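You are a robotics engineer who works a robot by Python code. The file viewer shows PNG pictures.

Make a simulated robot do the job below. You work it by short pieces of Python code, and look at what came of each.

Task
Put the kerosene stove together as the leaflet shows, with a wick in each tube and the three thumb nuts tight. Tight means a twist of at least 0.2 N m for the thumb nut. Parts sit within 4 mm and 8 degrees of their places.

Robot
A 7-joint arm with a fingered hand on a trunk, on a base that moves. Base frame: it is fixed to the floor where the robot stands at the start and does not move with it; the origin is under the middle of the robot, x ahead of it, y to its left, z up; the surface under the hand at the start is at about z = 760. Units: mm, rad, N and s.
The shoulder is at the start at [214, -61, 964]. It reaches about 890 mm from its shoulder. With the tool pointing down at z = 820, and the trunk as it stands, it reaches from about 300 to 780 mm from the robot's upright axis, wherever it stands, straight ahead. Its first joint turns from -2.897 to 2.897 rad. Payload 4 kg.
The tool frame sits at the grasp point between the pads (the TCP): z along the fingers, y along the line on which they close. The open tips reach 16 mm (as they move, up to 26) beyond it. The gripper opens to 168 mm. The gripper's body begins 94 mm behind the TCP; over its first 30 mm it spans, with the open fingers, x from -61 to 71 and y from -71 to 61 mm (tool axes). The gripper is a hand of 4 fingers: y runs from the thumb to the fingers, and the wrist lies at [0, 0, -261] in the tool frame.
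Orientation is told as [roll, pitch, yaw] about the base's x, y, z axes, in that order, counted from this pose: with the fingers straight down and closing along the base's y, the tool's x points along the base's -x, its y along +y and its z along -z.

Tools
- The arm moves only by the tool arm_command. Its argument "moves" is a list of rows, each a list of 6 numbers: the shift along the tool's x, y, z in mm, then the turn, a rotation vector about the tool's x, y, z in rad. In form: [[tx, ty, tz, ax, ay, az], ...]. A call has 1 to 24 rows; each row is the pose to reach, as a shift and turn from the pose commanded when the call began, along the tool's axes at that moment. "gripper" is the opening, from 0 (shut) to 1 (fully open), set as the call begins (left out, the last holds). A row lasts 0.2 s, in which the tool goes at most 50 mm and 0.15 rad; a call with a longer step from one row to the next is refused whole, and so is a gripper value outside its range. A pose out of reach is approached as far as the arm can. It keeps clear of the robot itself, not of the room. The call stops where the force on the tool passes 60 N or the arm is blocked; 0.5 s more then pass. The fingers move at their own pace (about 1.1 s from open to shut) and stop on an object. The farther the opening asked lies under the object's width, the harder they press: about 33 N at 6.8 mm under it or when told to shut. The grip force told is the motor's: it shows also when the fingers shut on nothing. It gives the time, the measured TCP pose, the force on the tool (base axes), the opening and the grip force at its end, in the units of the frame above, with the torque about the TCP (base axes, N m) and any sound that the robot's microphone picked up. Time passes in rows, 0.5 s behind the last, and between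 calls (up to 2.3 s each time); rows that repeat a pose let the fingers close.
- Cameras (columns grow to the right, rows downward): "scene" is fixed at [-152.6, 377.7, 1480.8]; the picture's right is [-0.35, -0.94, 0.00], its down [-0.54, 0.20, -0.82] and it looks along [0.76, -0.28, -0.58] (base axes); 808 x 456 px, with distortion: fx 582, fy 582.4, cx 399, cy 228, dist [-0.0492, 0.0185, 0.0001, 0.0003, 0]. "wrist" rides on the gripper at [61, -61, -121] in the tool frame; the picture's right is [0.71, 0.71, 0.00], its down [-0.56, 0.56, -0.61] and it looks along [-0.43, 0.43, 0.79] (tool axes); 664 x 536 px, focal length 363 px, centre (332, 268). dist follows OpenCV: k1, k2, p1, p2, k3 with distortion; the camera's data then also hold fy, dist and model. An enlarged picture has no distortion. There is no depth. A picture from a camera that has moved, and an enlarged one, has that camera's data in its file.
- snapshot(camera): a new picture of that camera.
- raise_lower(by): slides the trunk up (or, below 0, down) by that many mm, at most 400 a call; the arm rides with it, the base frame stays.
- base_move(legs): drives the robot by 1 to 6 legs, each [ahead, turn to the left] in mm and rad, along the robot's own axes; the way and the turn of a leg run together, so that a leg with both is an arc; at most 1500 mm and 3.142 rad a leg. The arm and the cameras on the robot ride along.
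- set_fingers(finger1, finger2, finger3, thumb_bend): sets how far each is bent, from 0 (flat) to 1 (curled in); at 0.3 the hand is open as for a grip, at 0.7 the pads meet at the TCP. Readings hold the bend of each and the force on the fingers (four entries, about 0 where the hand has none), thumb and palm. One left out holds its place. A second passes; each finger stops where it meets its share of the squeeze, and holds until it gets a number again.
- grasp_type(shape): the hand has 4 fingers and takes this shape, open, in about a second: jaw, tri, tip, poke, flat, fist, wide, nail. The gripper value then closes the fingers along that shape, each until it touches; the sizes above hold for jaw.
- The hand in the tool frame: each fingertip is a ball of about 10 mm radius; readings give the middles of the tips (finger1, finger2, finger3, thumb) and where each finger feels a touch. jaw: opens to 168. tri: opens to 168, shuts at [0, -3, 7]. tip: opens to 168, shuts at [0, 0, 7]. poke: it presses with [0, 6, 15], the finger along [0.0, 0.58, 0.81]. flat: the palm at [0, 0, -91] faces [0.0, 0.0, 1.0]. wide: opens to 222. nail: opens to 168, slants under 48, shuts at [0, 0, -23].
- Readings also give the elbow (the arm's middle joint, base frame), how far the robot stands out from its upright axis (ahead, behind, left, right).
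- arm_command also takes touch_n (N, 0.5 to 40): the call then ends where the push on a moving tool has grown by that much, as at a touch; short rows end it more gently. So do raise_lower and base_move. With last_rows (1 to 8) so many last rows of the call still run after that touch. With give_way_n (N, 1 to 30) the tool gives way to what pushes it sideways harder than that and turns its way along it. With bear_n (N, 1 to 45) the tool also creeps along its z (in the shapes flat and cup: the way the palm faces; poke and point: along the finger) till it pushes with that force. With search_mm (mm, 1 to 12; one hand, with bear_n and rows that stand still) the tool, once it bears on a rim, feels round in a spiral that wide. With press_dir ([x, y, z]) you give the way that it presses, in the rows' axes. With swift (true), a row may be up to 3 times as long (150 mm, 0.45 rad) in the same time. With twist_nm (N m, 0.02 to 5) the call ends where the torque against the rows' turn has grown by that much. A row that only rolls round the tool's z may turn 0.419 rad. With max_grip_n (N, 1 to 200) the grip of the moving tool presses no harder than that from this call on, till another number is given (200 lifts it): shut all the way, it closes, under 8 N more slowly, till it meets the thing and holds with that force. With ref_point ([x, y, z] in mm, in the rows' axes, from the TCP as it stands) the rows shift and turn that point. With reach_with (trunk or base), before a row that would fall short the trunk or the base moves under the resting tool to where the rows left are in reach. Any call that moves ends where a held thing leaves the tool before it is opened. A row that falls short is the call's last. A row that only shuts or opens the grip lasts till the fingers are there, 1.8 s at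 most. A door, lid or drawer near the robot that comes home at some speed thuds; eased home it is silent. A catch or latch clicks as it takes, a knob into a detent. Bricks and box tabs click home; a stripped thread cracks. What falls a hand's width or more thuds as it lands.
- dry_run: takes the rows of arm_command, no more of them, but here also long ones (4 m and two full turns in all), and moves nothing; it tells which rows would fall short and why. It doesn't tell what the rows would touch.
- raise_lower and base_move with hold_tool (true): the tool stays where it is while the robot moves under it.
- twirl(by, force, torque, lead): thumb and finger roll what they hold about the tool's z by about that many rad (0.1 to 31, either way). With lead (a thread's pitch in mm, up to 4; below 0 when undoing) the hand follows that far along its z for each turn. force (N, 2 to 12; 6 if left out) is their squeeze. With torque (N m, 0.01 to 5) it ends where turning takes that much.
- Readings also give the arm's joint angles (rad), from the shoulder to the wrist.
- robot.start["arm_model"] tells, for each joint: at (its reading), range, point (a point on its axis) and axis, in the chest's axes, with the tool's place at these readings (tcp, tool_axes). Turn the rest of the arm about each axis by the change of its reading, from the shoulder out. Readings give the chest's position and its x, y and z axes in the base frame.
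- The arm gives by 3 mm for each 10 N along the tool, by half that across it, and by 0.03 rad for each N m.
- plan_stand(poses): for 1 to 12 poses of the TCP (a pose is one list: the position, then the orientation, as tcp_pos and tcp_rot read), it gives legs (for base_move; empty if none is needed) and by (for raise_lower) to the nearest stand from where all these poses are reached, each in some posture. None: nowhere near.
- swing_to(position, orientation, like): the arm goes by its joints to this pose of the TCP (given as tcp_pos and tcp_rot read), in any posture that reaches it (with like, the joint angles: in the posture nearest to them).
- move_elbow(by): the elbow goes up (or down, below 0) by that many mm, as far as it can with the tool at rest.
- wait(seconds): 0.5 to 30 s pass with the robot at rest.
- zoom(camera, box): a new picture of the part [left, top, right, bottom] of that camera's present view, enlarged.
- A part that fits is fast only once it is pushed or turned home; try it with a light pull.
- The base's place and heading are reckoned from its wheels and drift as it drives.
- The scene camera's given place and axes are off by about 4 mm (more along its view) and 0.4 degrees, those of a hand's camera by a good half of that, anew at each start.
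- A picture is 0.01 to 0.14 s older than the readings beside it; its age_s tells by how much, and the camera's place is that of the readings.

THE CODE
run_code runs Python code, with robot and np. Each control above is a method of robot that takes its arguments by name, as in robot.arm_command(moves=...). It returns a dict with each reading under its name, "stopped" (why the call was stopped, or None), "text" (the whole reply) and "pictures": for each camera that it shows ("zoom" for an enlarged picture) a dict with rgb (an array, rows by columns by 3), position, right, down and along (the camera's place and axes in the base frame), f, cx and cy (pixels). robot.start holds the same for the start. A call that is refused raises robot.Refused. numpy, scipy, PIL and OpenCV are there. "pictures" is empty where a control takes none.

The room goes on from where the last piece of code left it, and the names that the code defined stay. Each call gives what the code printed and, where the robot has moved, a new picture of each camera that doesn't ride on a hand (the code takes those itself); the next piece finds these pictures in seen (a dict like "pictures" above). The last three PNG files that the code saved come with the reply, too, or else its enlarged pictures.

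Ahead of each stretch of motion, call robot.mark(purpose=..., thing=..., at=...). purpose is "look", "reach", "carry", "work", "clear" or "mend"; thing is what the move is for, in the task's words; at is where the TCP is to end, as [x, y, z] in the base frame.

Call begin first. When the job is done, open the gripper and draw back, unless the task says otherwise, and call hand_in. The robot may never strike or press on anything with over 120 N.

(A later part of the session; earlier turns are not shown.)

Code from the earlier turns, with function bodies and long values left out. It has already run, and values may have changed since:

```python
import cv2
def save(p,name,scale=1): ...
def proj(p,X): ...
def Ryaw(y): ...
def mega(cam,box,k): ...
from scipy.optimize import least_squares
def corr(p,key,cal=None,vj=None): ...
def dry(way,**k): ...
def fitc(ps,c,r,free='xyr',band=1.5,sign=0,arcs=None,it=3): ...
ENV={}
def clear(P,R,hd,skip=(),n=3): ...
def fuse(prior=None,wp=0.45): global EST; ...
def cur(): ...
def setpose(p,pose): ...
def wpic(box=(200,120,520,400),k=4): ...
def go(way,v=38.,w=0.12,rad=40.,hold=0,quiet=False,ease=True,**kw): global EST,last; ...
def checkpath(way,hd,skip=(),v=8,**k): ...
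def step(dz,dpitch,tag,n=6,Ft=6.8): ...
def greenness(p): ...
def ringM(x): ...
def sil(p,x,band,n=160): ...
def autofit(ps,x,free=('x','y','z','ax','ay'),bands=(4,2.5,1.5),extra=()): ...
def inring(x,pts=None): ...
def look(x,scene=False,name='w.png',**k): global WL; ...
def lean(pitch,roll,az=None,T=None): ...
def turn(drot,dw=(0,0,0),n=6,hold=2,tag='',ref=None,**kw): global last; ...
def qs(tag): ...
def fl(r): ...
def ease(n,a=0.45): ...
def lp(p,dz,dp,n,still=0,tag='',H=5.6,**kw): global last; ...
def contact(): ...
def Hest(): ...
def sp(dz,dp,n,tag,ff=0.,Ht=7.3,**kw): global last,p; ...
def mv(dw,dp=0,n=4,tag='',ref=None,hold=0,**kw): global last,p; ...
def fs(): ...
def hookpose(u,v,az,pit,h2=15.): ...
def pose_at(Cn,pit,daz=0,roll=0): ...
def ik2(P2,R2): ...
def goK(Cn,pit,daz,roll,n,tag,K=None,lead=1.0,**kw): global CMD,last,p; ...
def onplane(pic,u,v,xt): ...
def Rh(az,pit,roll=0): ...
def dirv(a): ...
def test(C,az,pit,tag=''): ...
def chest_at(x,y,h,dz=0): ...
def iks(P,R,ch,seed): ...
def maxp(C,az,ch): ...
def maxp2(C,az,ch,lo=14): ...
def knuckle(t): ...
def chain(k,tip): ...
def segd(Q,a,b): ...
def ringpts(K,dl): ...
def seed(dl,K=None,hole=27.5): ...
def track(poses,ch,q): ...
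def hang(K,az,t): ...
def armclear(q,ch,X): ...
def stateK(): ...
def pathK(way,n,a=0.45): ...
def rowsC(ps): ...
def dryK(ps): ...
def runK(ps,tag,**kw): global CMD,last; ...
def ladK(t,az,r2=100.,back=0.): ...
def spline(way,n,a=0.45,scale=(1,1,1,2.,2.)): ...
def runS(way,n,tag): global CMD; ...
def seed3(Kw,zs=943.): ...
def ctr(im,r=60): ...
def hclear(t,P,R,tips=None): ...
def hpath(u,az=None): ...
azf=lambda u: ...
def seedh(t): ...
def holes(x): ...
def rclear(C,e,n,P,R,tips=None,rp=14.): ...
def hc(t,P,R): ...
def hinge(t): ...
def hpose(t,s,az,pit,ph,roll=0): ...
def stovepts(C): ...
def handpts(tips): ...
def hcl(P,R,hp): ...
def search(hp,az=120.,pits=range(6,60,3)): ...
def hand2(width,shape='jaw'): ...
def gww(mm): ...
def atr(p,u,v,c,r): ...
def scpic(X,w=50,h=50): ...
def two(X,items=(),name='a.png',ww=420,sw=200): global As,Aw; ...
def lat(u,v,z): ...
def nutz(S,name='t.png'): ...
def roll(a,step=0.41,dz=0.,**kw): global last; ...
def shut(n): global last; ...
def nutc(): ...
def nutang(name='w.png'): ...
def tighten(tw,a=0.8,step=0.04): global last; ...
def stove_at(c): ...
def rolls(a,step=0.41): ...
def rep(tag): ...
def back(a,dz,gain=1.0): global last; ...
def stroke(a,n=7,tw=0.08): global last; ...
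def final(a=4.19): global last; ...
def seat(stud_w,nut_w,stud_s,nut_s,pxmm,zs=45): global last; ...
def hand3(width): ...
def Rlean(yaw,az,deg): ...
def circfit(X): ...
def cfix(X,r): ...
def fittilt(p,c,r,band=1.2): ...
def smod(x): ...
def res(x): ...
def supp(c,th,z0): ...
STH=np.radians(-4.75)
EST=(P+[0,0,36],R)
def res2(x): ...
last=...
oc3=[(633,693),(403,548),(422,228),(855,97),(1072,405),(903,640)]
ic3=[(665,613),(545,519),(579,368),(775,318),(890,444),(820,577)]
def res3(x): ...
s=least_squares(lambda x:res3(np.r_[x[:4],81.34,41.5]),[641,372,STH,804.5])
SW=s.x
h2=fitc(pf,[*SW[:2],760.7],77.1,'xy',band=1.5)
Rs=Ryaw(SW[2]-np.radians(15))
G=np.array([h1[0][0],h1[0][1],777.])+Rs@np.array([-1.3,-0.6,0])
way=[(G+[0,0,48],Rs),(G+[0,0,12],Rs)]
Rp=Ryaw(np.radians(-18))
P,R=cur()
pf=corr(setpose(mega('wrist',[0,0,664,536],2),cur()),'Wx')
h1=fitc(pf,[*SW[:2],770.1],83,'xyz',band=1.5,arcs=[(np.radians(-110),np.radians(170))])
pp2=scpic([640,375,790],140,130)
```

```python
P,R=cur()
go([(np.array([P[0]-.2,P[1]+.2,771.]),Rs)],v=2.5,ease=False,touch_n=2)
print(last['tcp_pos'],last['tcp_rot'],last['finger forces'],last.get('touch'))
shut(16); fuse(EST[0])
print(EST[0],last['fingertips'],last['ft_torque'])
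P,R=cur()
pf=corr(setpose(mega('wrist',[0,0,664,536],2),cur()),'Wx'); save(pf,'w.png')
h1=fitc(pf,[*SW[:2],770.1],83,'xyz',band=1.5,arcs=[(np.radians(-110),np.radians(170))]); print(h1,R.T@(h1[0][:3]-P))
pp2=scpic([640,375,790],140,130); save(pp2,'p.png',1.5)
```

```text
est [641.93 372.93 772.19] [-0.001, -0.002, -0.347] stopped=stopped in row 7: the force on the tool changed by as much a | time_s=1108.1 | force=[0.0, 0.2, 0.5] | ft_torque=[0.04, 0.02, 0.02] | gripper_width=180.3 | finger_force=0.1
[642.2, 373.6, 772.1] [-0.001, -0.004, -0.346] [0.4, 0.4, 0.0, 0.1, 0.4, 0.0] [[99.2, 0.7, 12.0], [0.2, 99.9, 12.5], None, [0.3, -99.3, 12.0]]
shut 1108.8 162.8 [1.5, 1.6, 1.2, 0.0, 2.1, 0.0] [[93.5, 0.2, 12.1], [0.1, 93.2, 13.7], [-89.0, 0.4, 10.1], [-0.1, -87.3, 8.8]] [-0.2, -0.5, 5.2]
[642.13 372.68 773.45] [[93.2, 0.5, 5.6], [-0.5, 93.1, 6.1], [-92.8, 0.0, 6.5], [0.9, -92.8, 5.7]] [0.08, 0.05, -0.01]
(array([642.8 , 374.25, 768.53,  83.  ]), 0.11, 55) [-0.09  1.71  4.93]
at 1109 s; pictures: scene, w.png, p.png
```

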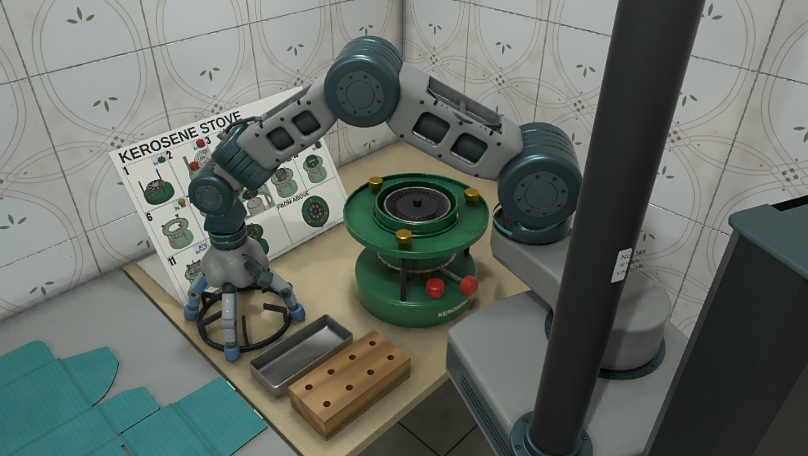

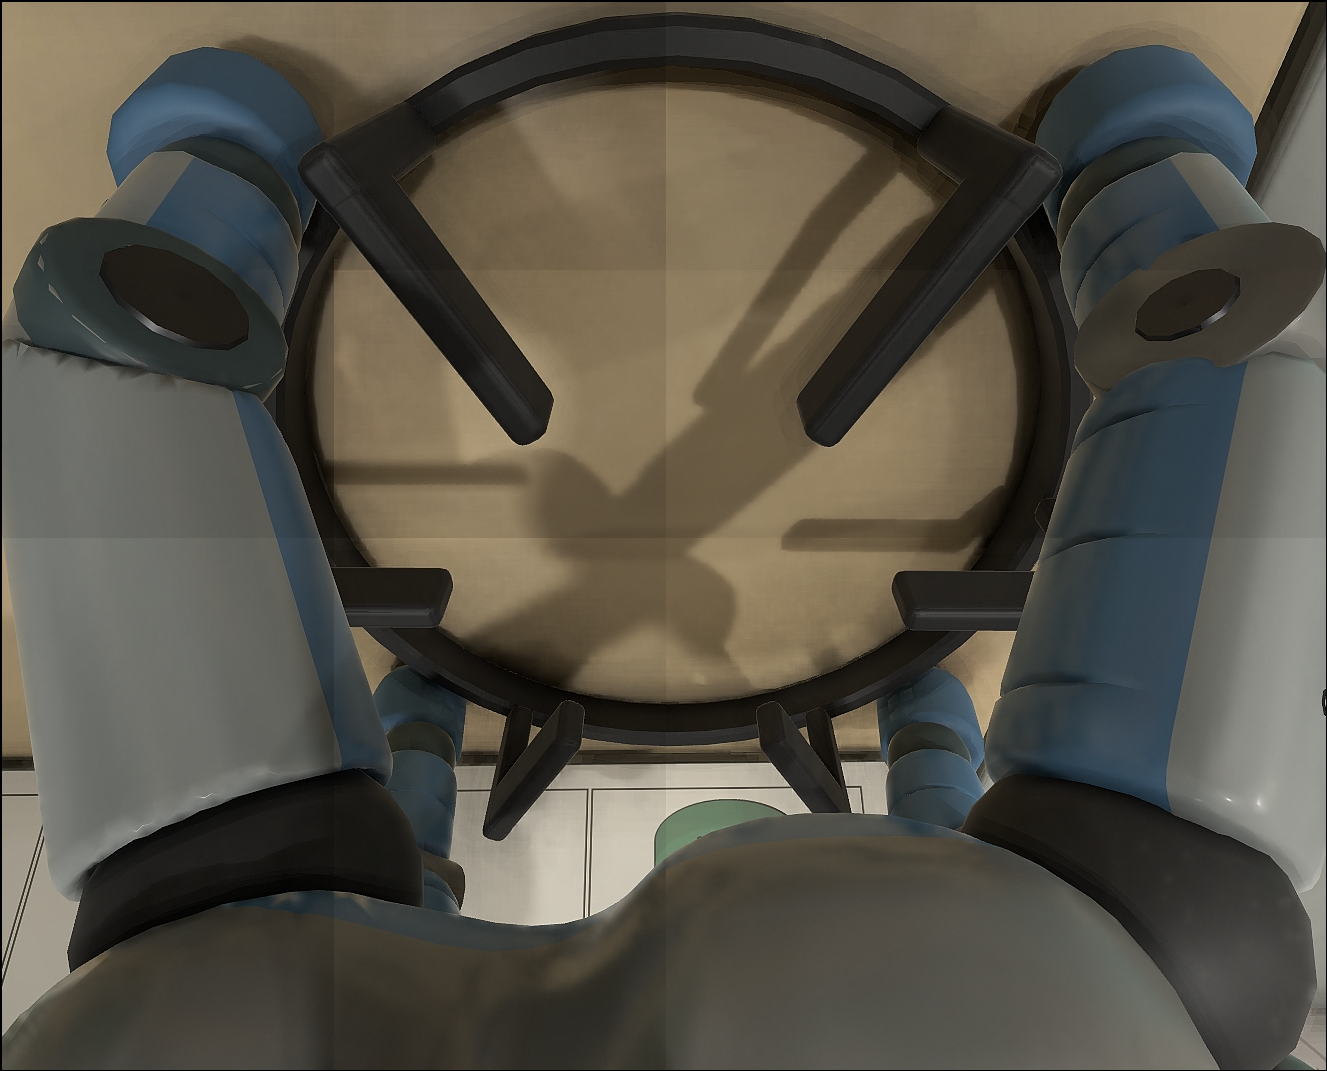

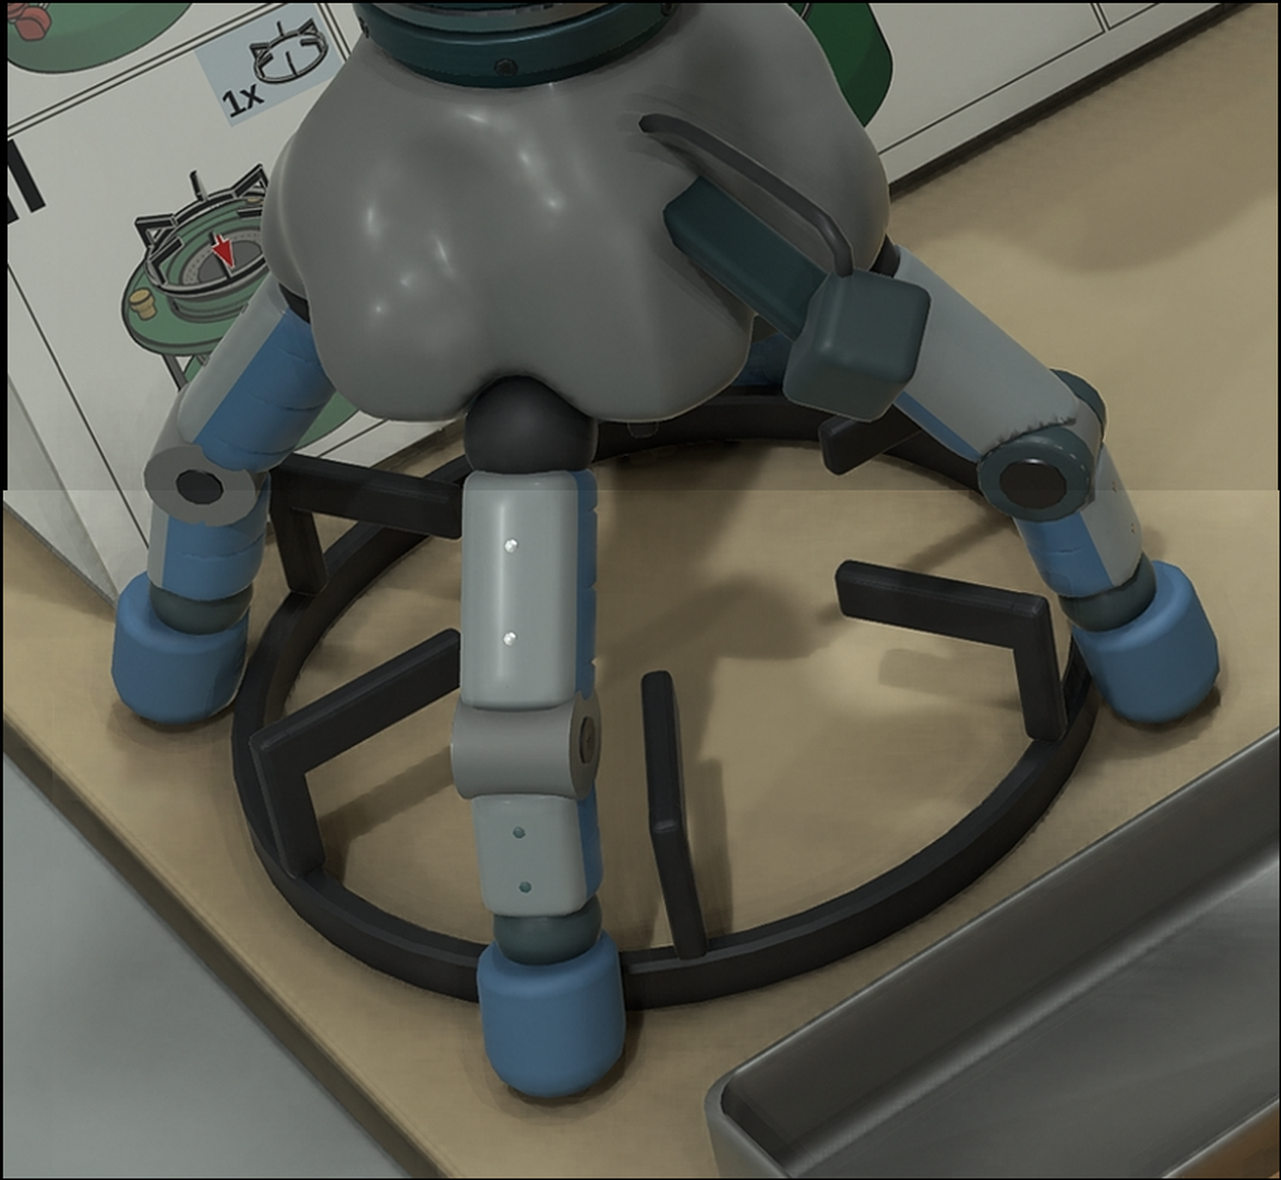

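```python
last=robot.arm_command(moves=[[0]*6]*3)
print(last['text'][:700])
```

```text
time_s: 1109.8
tcp_pos: [643.1, 372.7, 775.2]
tcp_rot: [0.002, -0.002, -0.347]
force: [-0.6, -0.5, 7.9]
mean force: [-0.02, -0.23, 6.62]
ft_torque: [0.03, 0.07, 0.02]
gripper_width: 160.9
finger_force: 15.8
shape: wide
bend: [0.32, 0.32, 0.32, 0.32]
finger forces: [14.5, 14.7, 14.8, 0.0, 17.3, 0.0]
fingertips: [[89.5, -0.2, 6.9], [-0.2, 88.9, 7.4], [-89.8, 0.2, 6.9], [-0.7, -91.3, 6.9]]
touch: [[83.3, -0.7, 3.4], [0.4, 82.2, 4.6], [-82.2, -0.7, 3.7], [-0.1, -83.3, 3.0]]
joint angles: [-0.161, -0.92, 0.955, 1.381, 0.002, 0.806, -0.12]
elbow: [537.1, 167.4, 1209.3]
joints allow a turn about the tool's z of: [3.142, -2.793]
trunk travel left (down, up): [-570.0, 20.0]
robot x, y, heading: [212.
at 1110 s; pictures: scene
```

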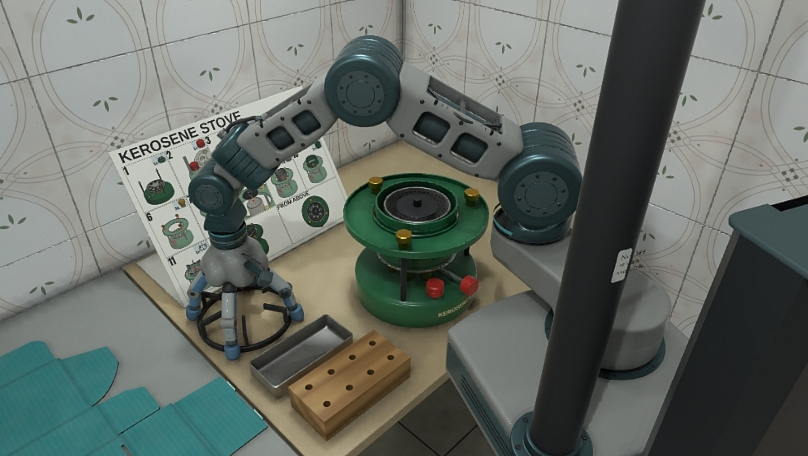

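```python
P,R=cur()
robot.mark(purpose='carry',thing='pan support',at=[617.5,60,942.])
go([(P+[0,0,5],R),(P+[0,0,18],R)],v=4,ease=False)
print(last['gripper_width'],last['finger forces'],last.get('touch'),last['fingertips'])
P,R=cur()
pf=corr(setpose(mega('wrist',[0,0,664,536],2),cur()),'Wx'); save(pf,'w.png')
h=fitc(pf,P+R@np.array([0.5,1.3,4.5]),83,'xyz',band=1.5,arcs=[(np.radians(-110),np.radians(170))]); print(h,R.T@(h[0][:3]-P))
pp2=scpic([640,375,800],140,130); save(pp2,'p.png',1.5)
```

```text
est [642.17 371.89 791.02] [-0.002, -0.003, -0.348] stopped=None | time_s=1111.2 | force=[-0.4, 0.3, -3.6] | ft_torque=[-0.01, -0.02, 0.0] | gripper_width=161.0 | finger_force=15.8
161.0 [14.2, 14.2, 14.6, 0.0, 16.1, 0.0] [[82.7, -1.1, 5.4], [-0.9, 82.3, 5.4], [-82.9, -0.2, 4.9], [0.0, -85.2, 5.5]] [[89.5, -0.2, 6.9], [-0.2, 88.9, 7.4], [-89.8, 0.2, 6.9], [0.1, -90.0, 7.2]]
(array([642.82, 372.87, 784.85,  83.  ]), 0.36, 55) [-0.25  1.15  6.17]
at 1111 s; pictures: scene, w.png, p.png
```

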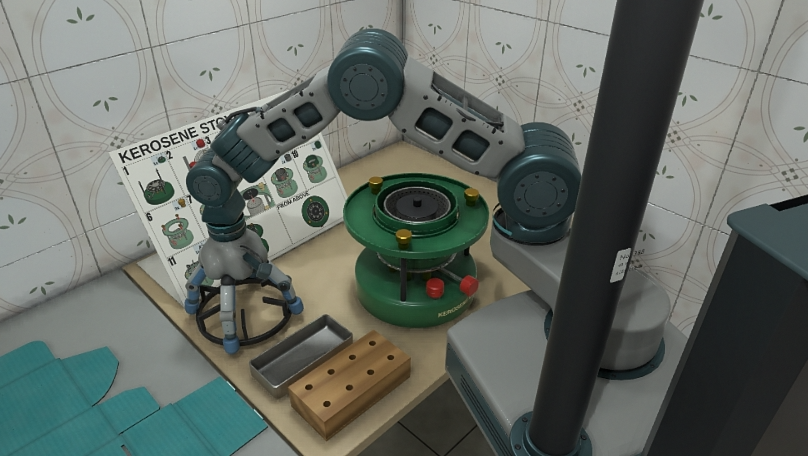

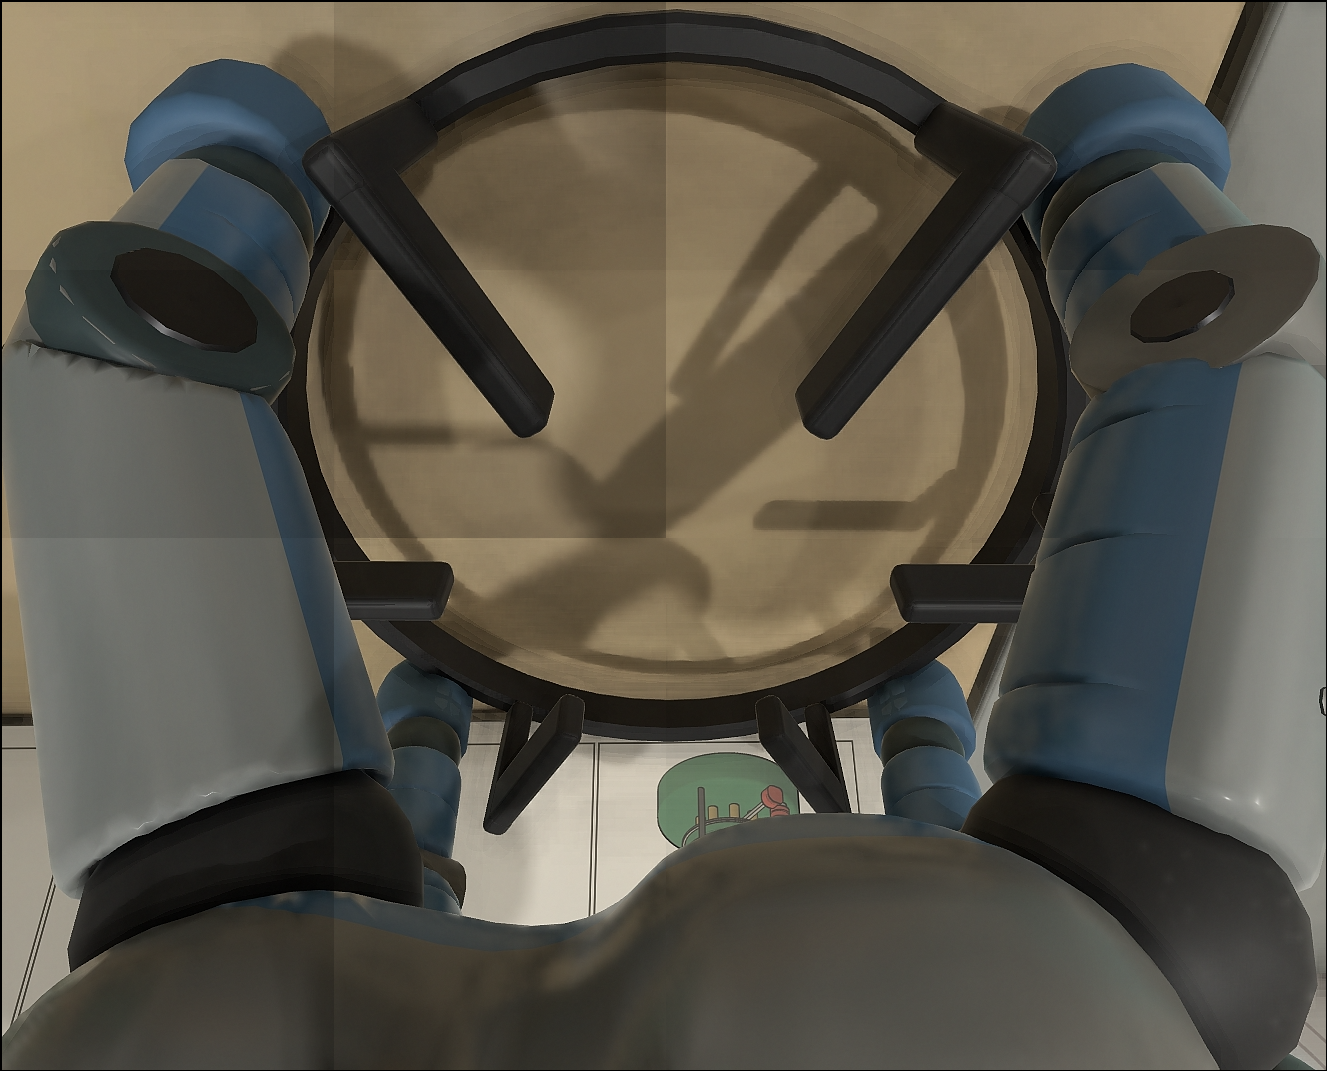

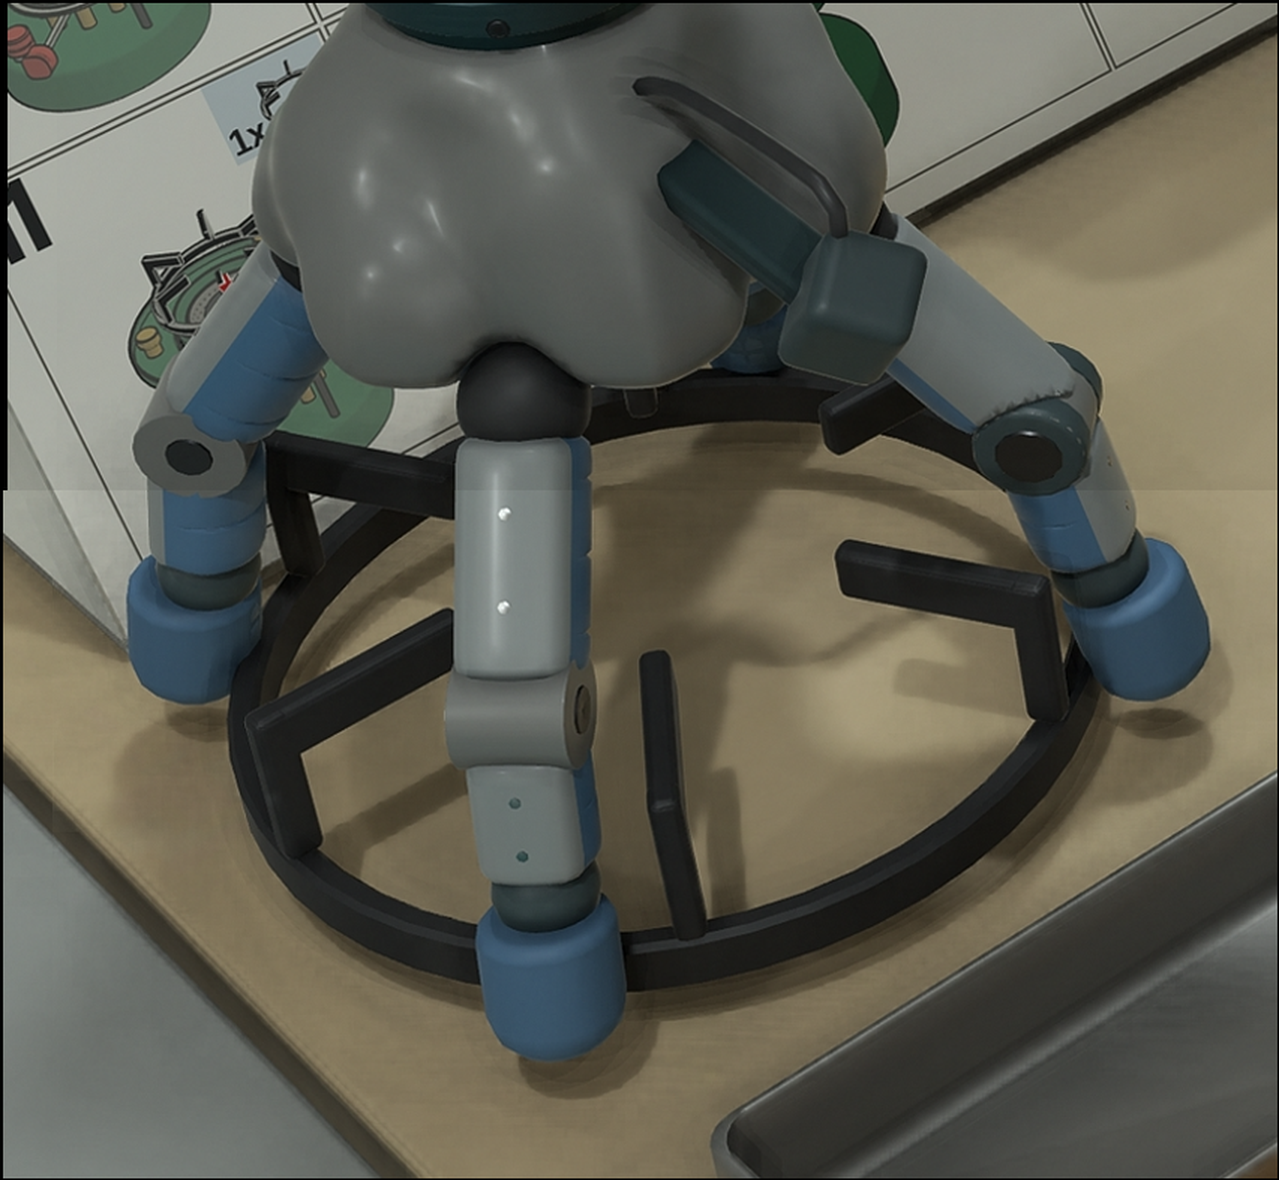

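```python
def supz():
    P,R=cur()
    p=corr(wpic((200,150,470,420),4),'Wx')
    return p
pa=supz(); t0=last['time_s']
P,R=cur()
go([(P+[0,0,12],R)],v=2,ease=False)
print(last['gripper_width'],last['finger forces'],last.get('touch'),last['fingertips'])
pb=supz()
save(np.hstack([pa['rgb'][200:950,50:1050],pb['rgb'][200:950,50:1050]]),'w.png',0.8)
ga=cv2.cvtColor(pa['rgb'],cv2.COLOR_RGB2GRAY); gb=cv2.cvtColor(pb['rgb'],cv2.COLOR_RGB2GRAY)
im=np.dstack([ga,gb,gb]); save(np.clip(im.astype(float)*1.8,0,255).astype(np.uint8),'d.png')
```

```text
est [641.94 371.98 802.02] [-0.003, -0.003, -0.349] stopped=None | time_s=1113.0 | force=[-0.2, 0.0, -2.5] | ft_torque=[0.0, 0.01, -0.01] | gripper_width=161.0 | finger_force=16.2
161.0 [15.2, 15.1, 15.9, 0.1, 16.6, 0.1] [[82.7, -1.1, 4.3], [-0.9, 81.6, 5.0], [-83.0, -1.0, 5.6], [0.2, -84.1, 4.7]] [[89.5, -0.2, 6.9], [-0.2, 88.9, 7.4], [-88.4, -0.2, 6.8], [0.1, -90.0, 7.2]]
at 1113 s; pictures: scene, w.png, d.png
```

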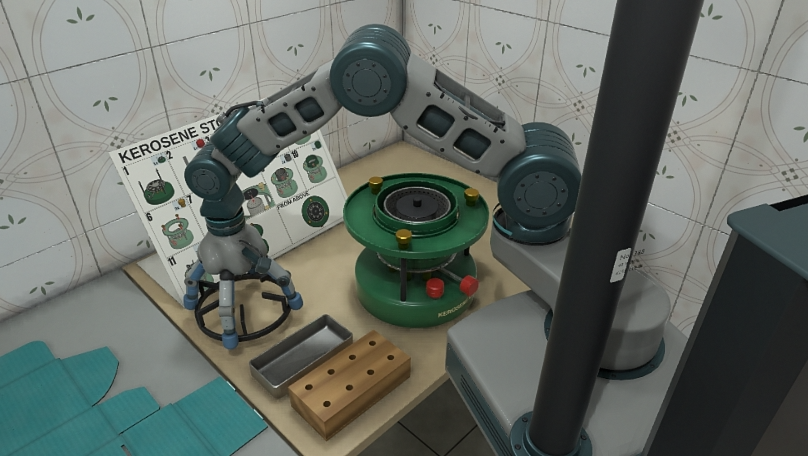

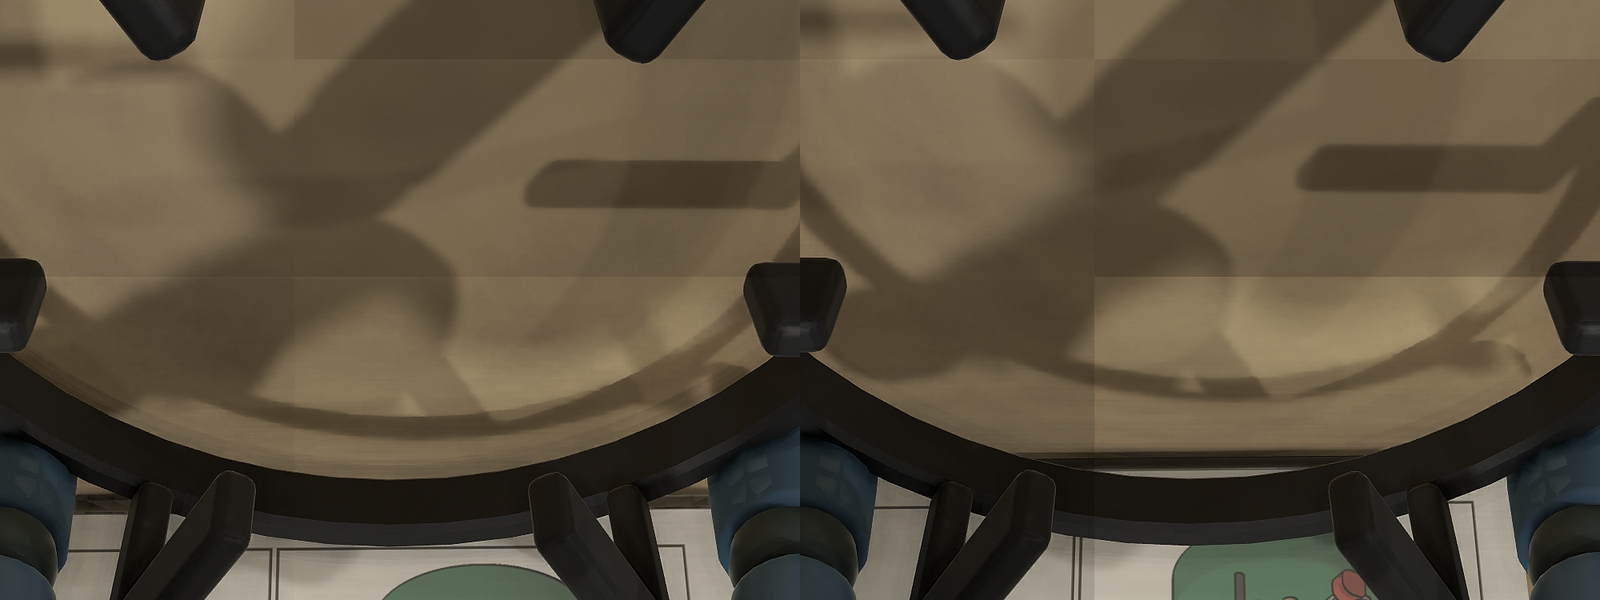

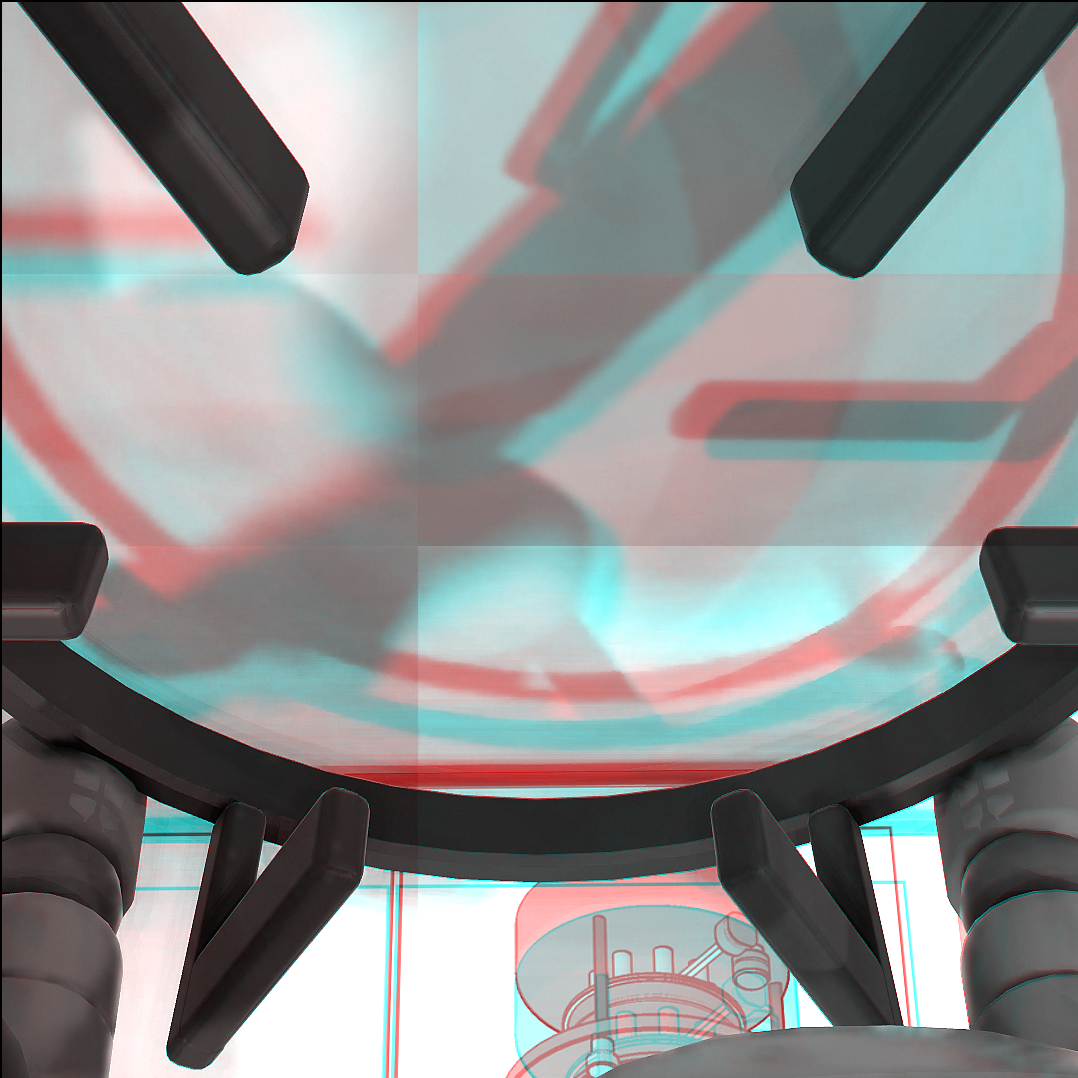

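```python
P,R=cur()
Rp=Ryaw(np.radians(-18))
held=[('held',[83*np.cos(t),83*np.sin(t),15.5],0.5) for t in np.arange(36)*np.pi/18]
way=[(np.array([P[0]-4,P[1]-10,930.]),R),(np.array([636,325,994.]),R),(np.array([617.8,58.5,994.]),Rp),(np.array([617.8,58.5,974.]),Rp)]
checkpath(way,hand3(162)+held,skip=('support','table'),rad=45); dry(way+[(np.array([617.8,58.5,938.]),Rp)])
go(way,v=26,w=0.08,rad=45)
print(last['gripper_width'],last['finger forces'],last.get('touch'),last['tcp_pos'],last['tcp_rot'])
P,R=cur()
pf=corr(wpic((90,0,580,420),3),'Wx'); save(pf,'w.png')
ps=scpic([619,60,950],140,130); save(ps,'s.png',1.5)
```

```text
clearance {'nut1': (7.4, 'held', [618.0, 58.0, 974.0]), 'nut2': (7.5, 'held', [618.0, 58.0, 974.0]), 'nut0': (9.3, 'held', [618.0, 58.0, 974.0]), 'drum': (11.8, 'held', [618.0, 58.0, 974.0])}
every row is in reach
est [620.32  84.83 994.7 ] [0.009, -0.002, -0.318] stopped=stopped in row 20: the held thing left the tool; the command | time_s=1117.4 | force=[-2.6, -0.7, -0.7] | ft_torque=[0.04, 0.07, 0.07] | gripper_width=85.7 | finger_force=16.7
85.7 [0.0, 4.7, 3.6, 0.0, 0.1, 0.0] [None, [-7.2, 49.8, 4.5], [-49.0, 7.3, 5.6], None] [620.2, 85.1, 994.0] [0.007, -0.003, -0.318]
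at 1118 s; pictures: scene, w.png, s.png
```

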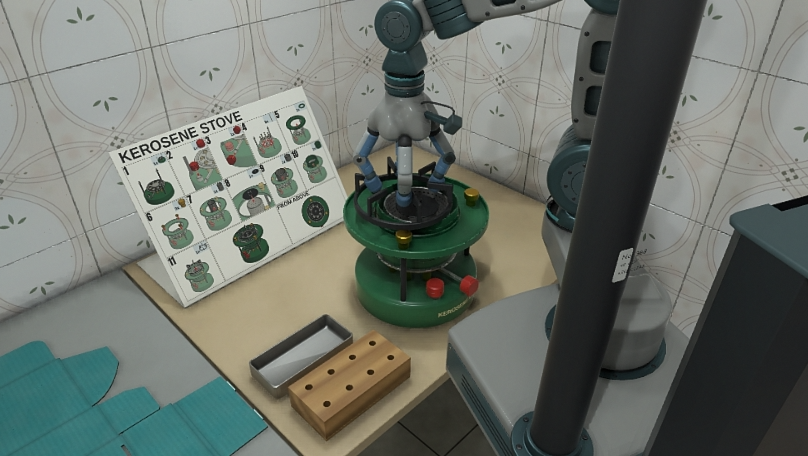

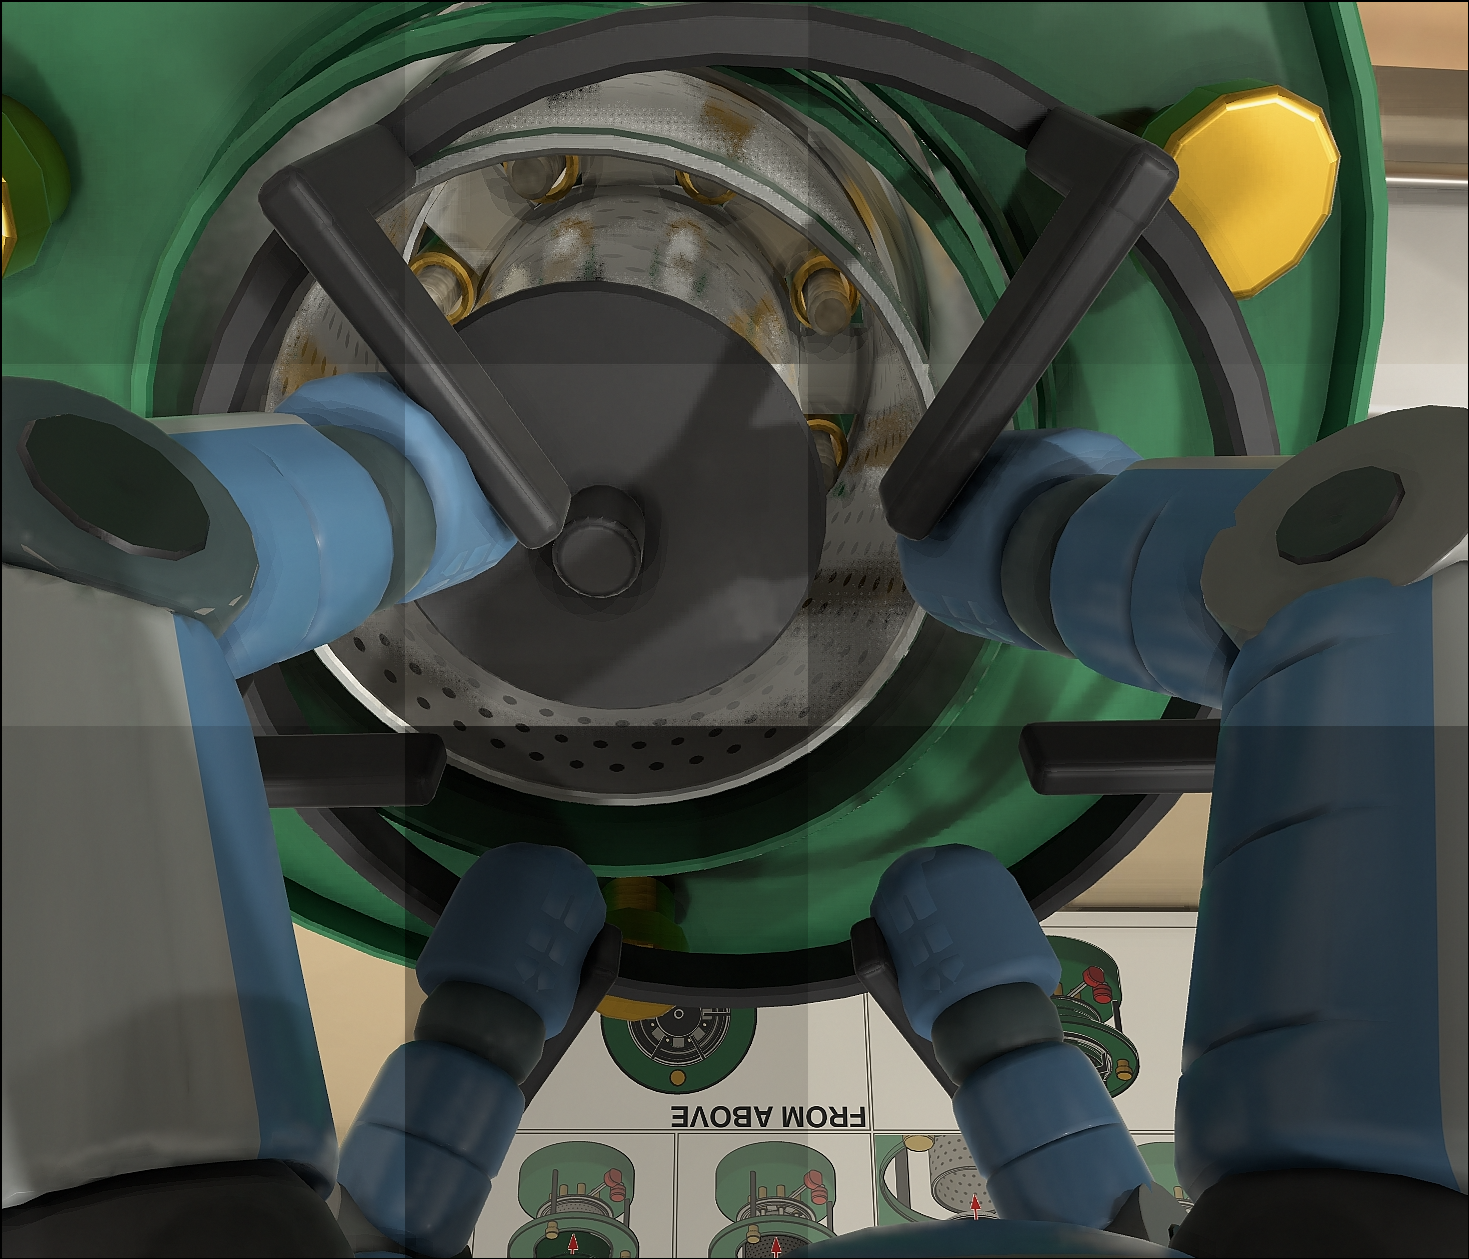

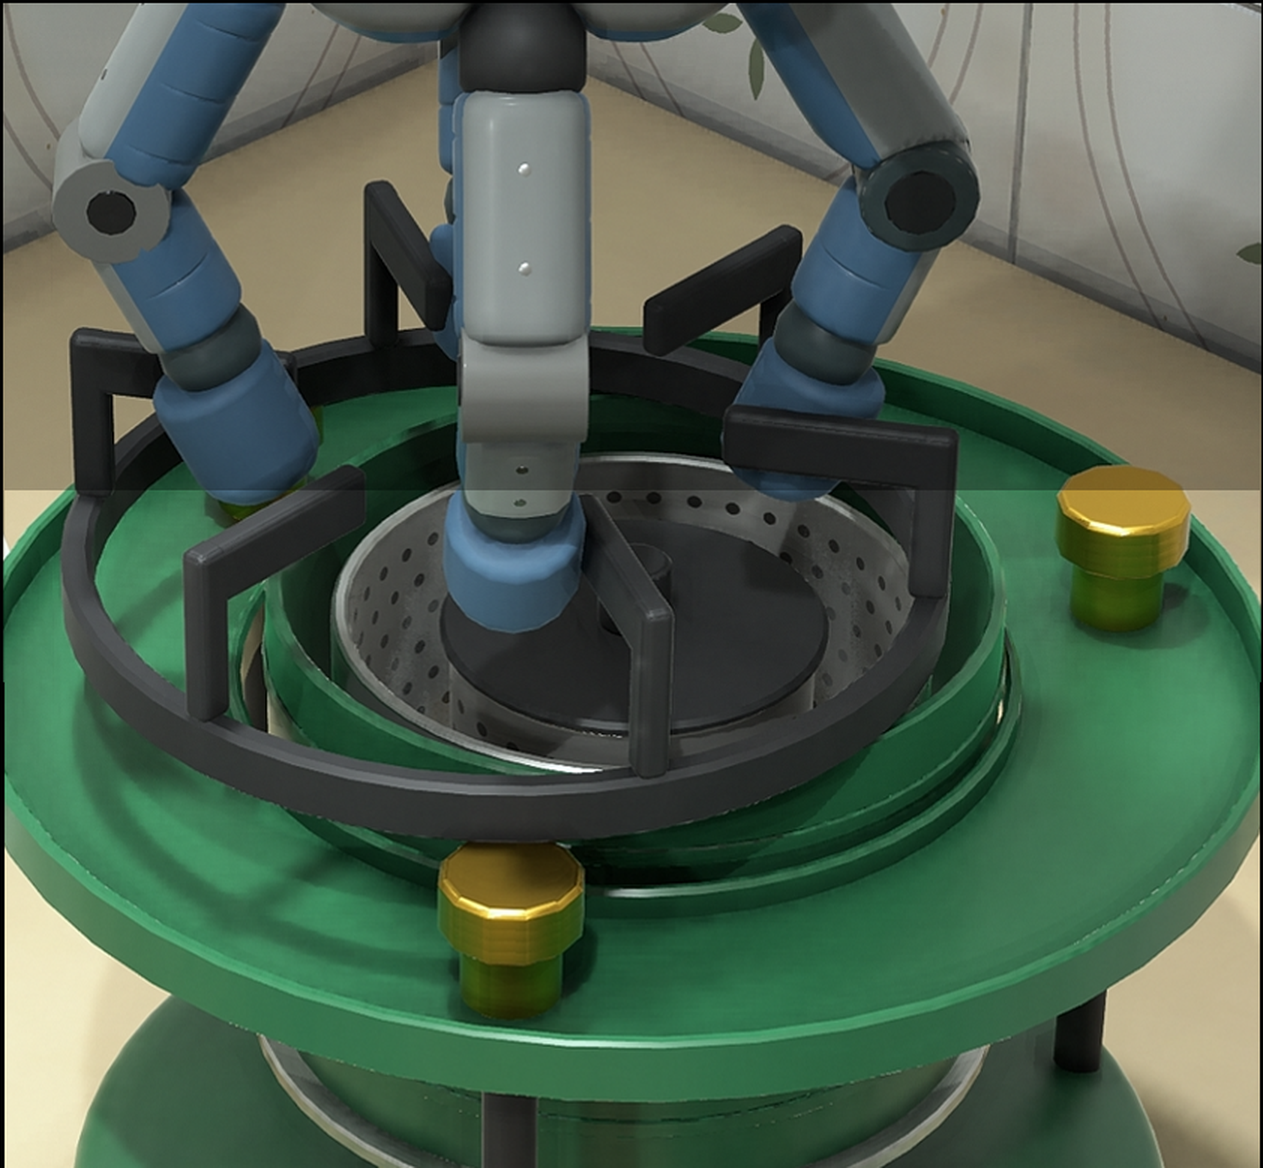

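```python
print(last['text'][:600])
s_=robot.snapshot(camera='wrist'); print(s_['text'][:800])
pf=corr(wpic((90,0,580,420),3),'Wx'); save(pf,'w.png')
ps=scpic([619,60,950],140,130); save(ps,'s.png',1.5)
```

```text
time_s: 1117.4
tcp_pos: [620.2, 85.1, 994.0]
tcp_rot: [0.007, -0.003, -0.318]
force: [-2.6, -0.7, -0.7]
ft_torque: [0.04, 0.07, 0.07]
gripper_width: 85.7
finger_force: 16.7
shape: wide
bend: [0.52, 0.5, 0.5, 0.49]
finger forces: [0.0, 4.7, 3.6, 0.0, 0.1, 0.0]
fingertips: [[47.9, 0.0, 7.9], [0.1, 50.0, 8.0], [-50.1, -0.5, 8.0], [-0.1, -57.6, 9.0]]
touch: [-, [-7.2, 49.8, 4.5], [-49.0, 7.3, 5.6], -]
joint angles: [0.358, -1.162, -0.084, 2.114, -0.005, 1.105, -0.421]
elbow: [437.4, -118.0, 1351.4]
joints allow a turn about the tool's z of: [3.665, -2.618]
trunk travel left (down, up): [-570.0, 20
taken
at 1118 s; pictures: w.png, s.png
```

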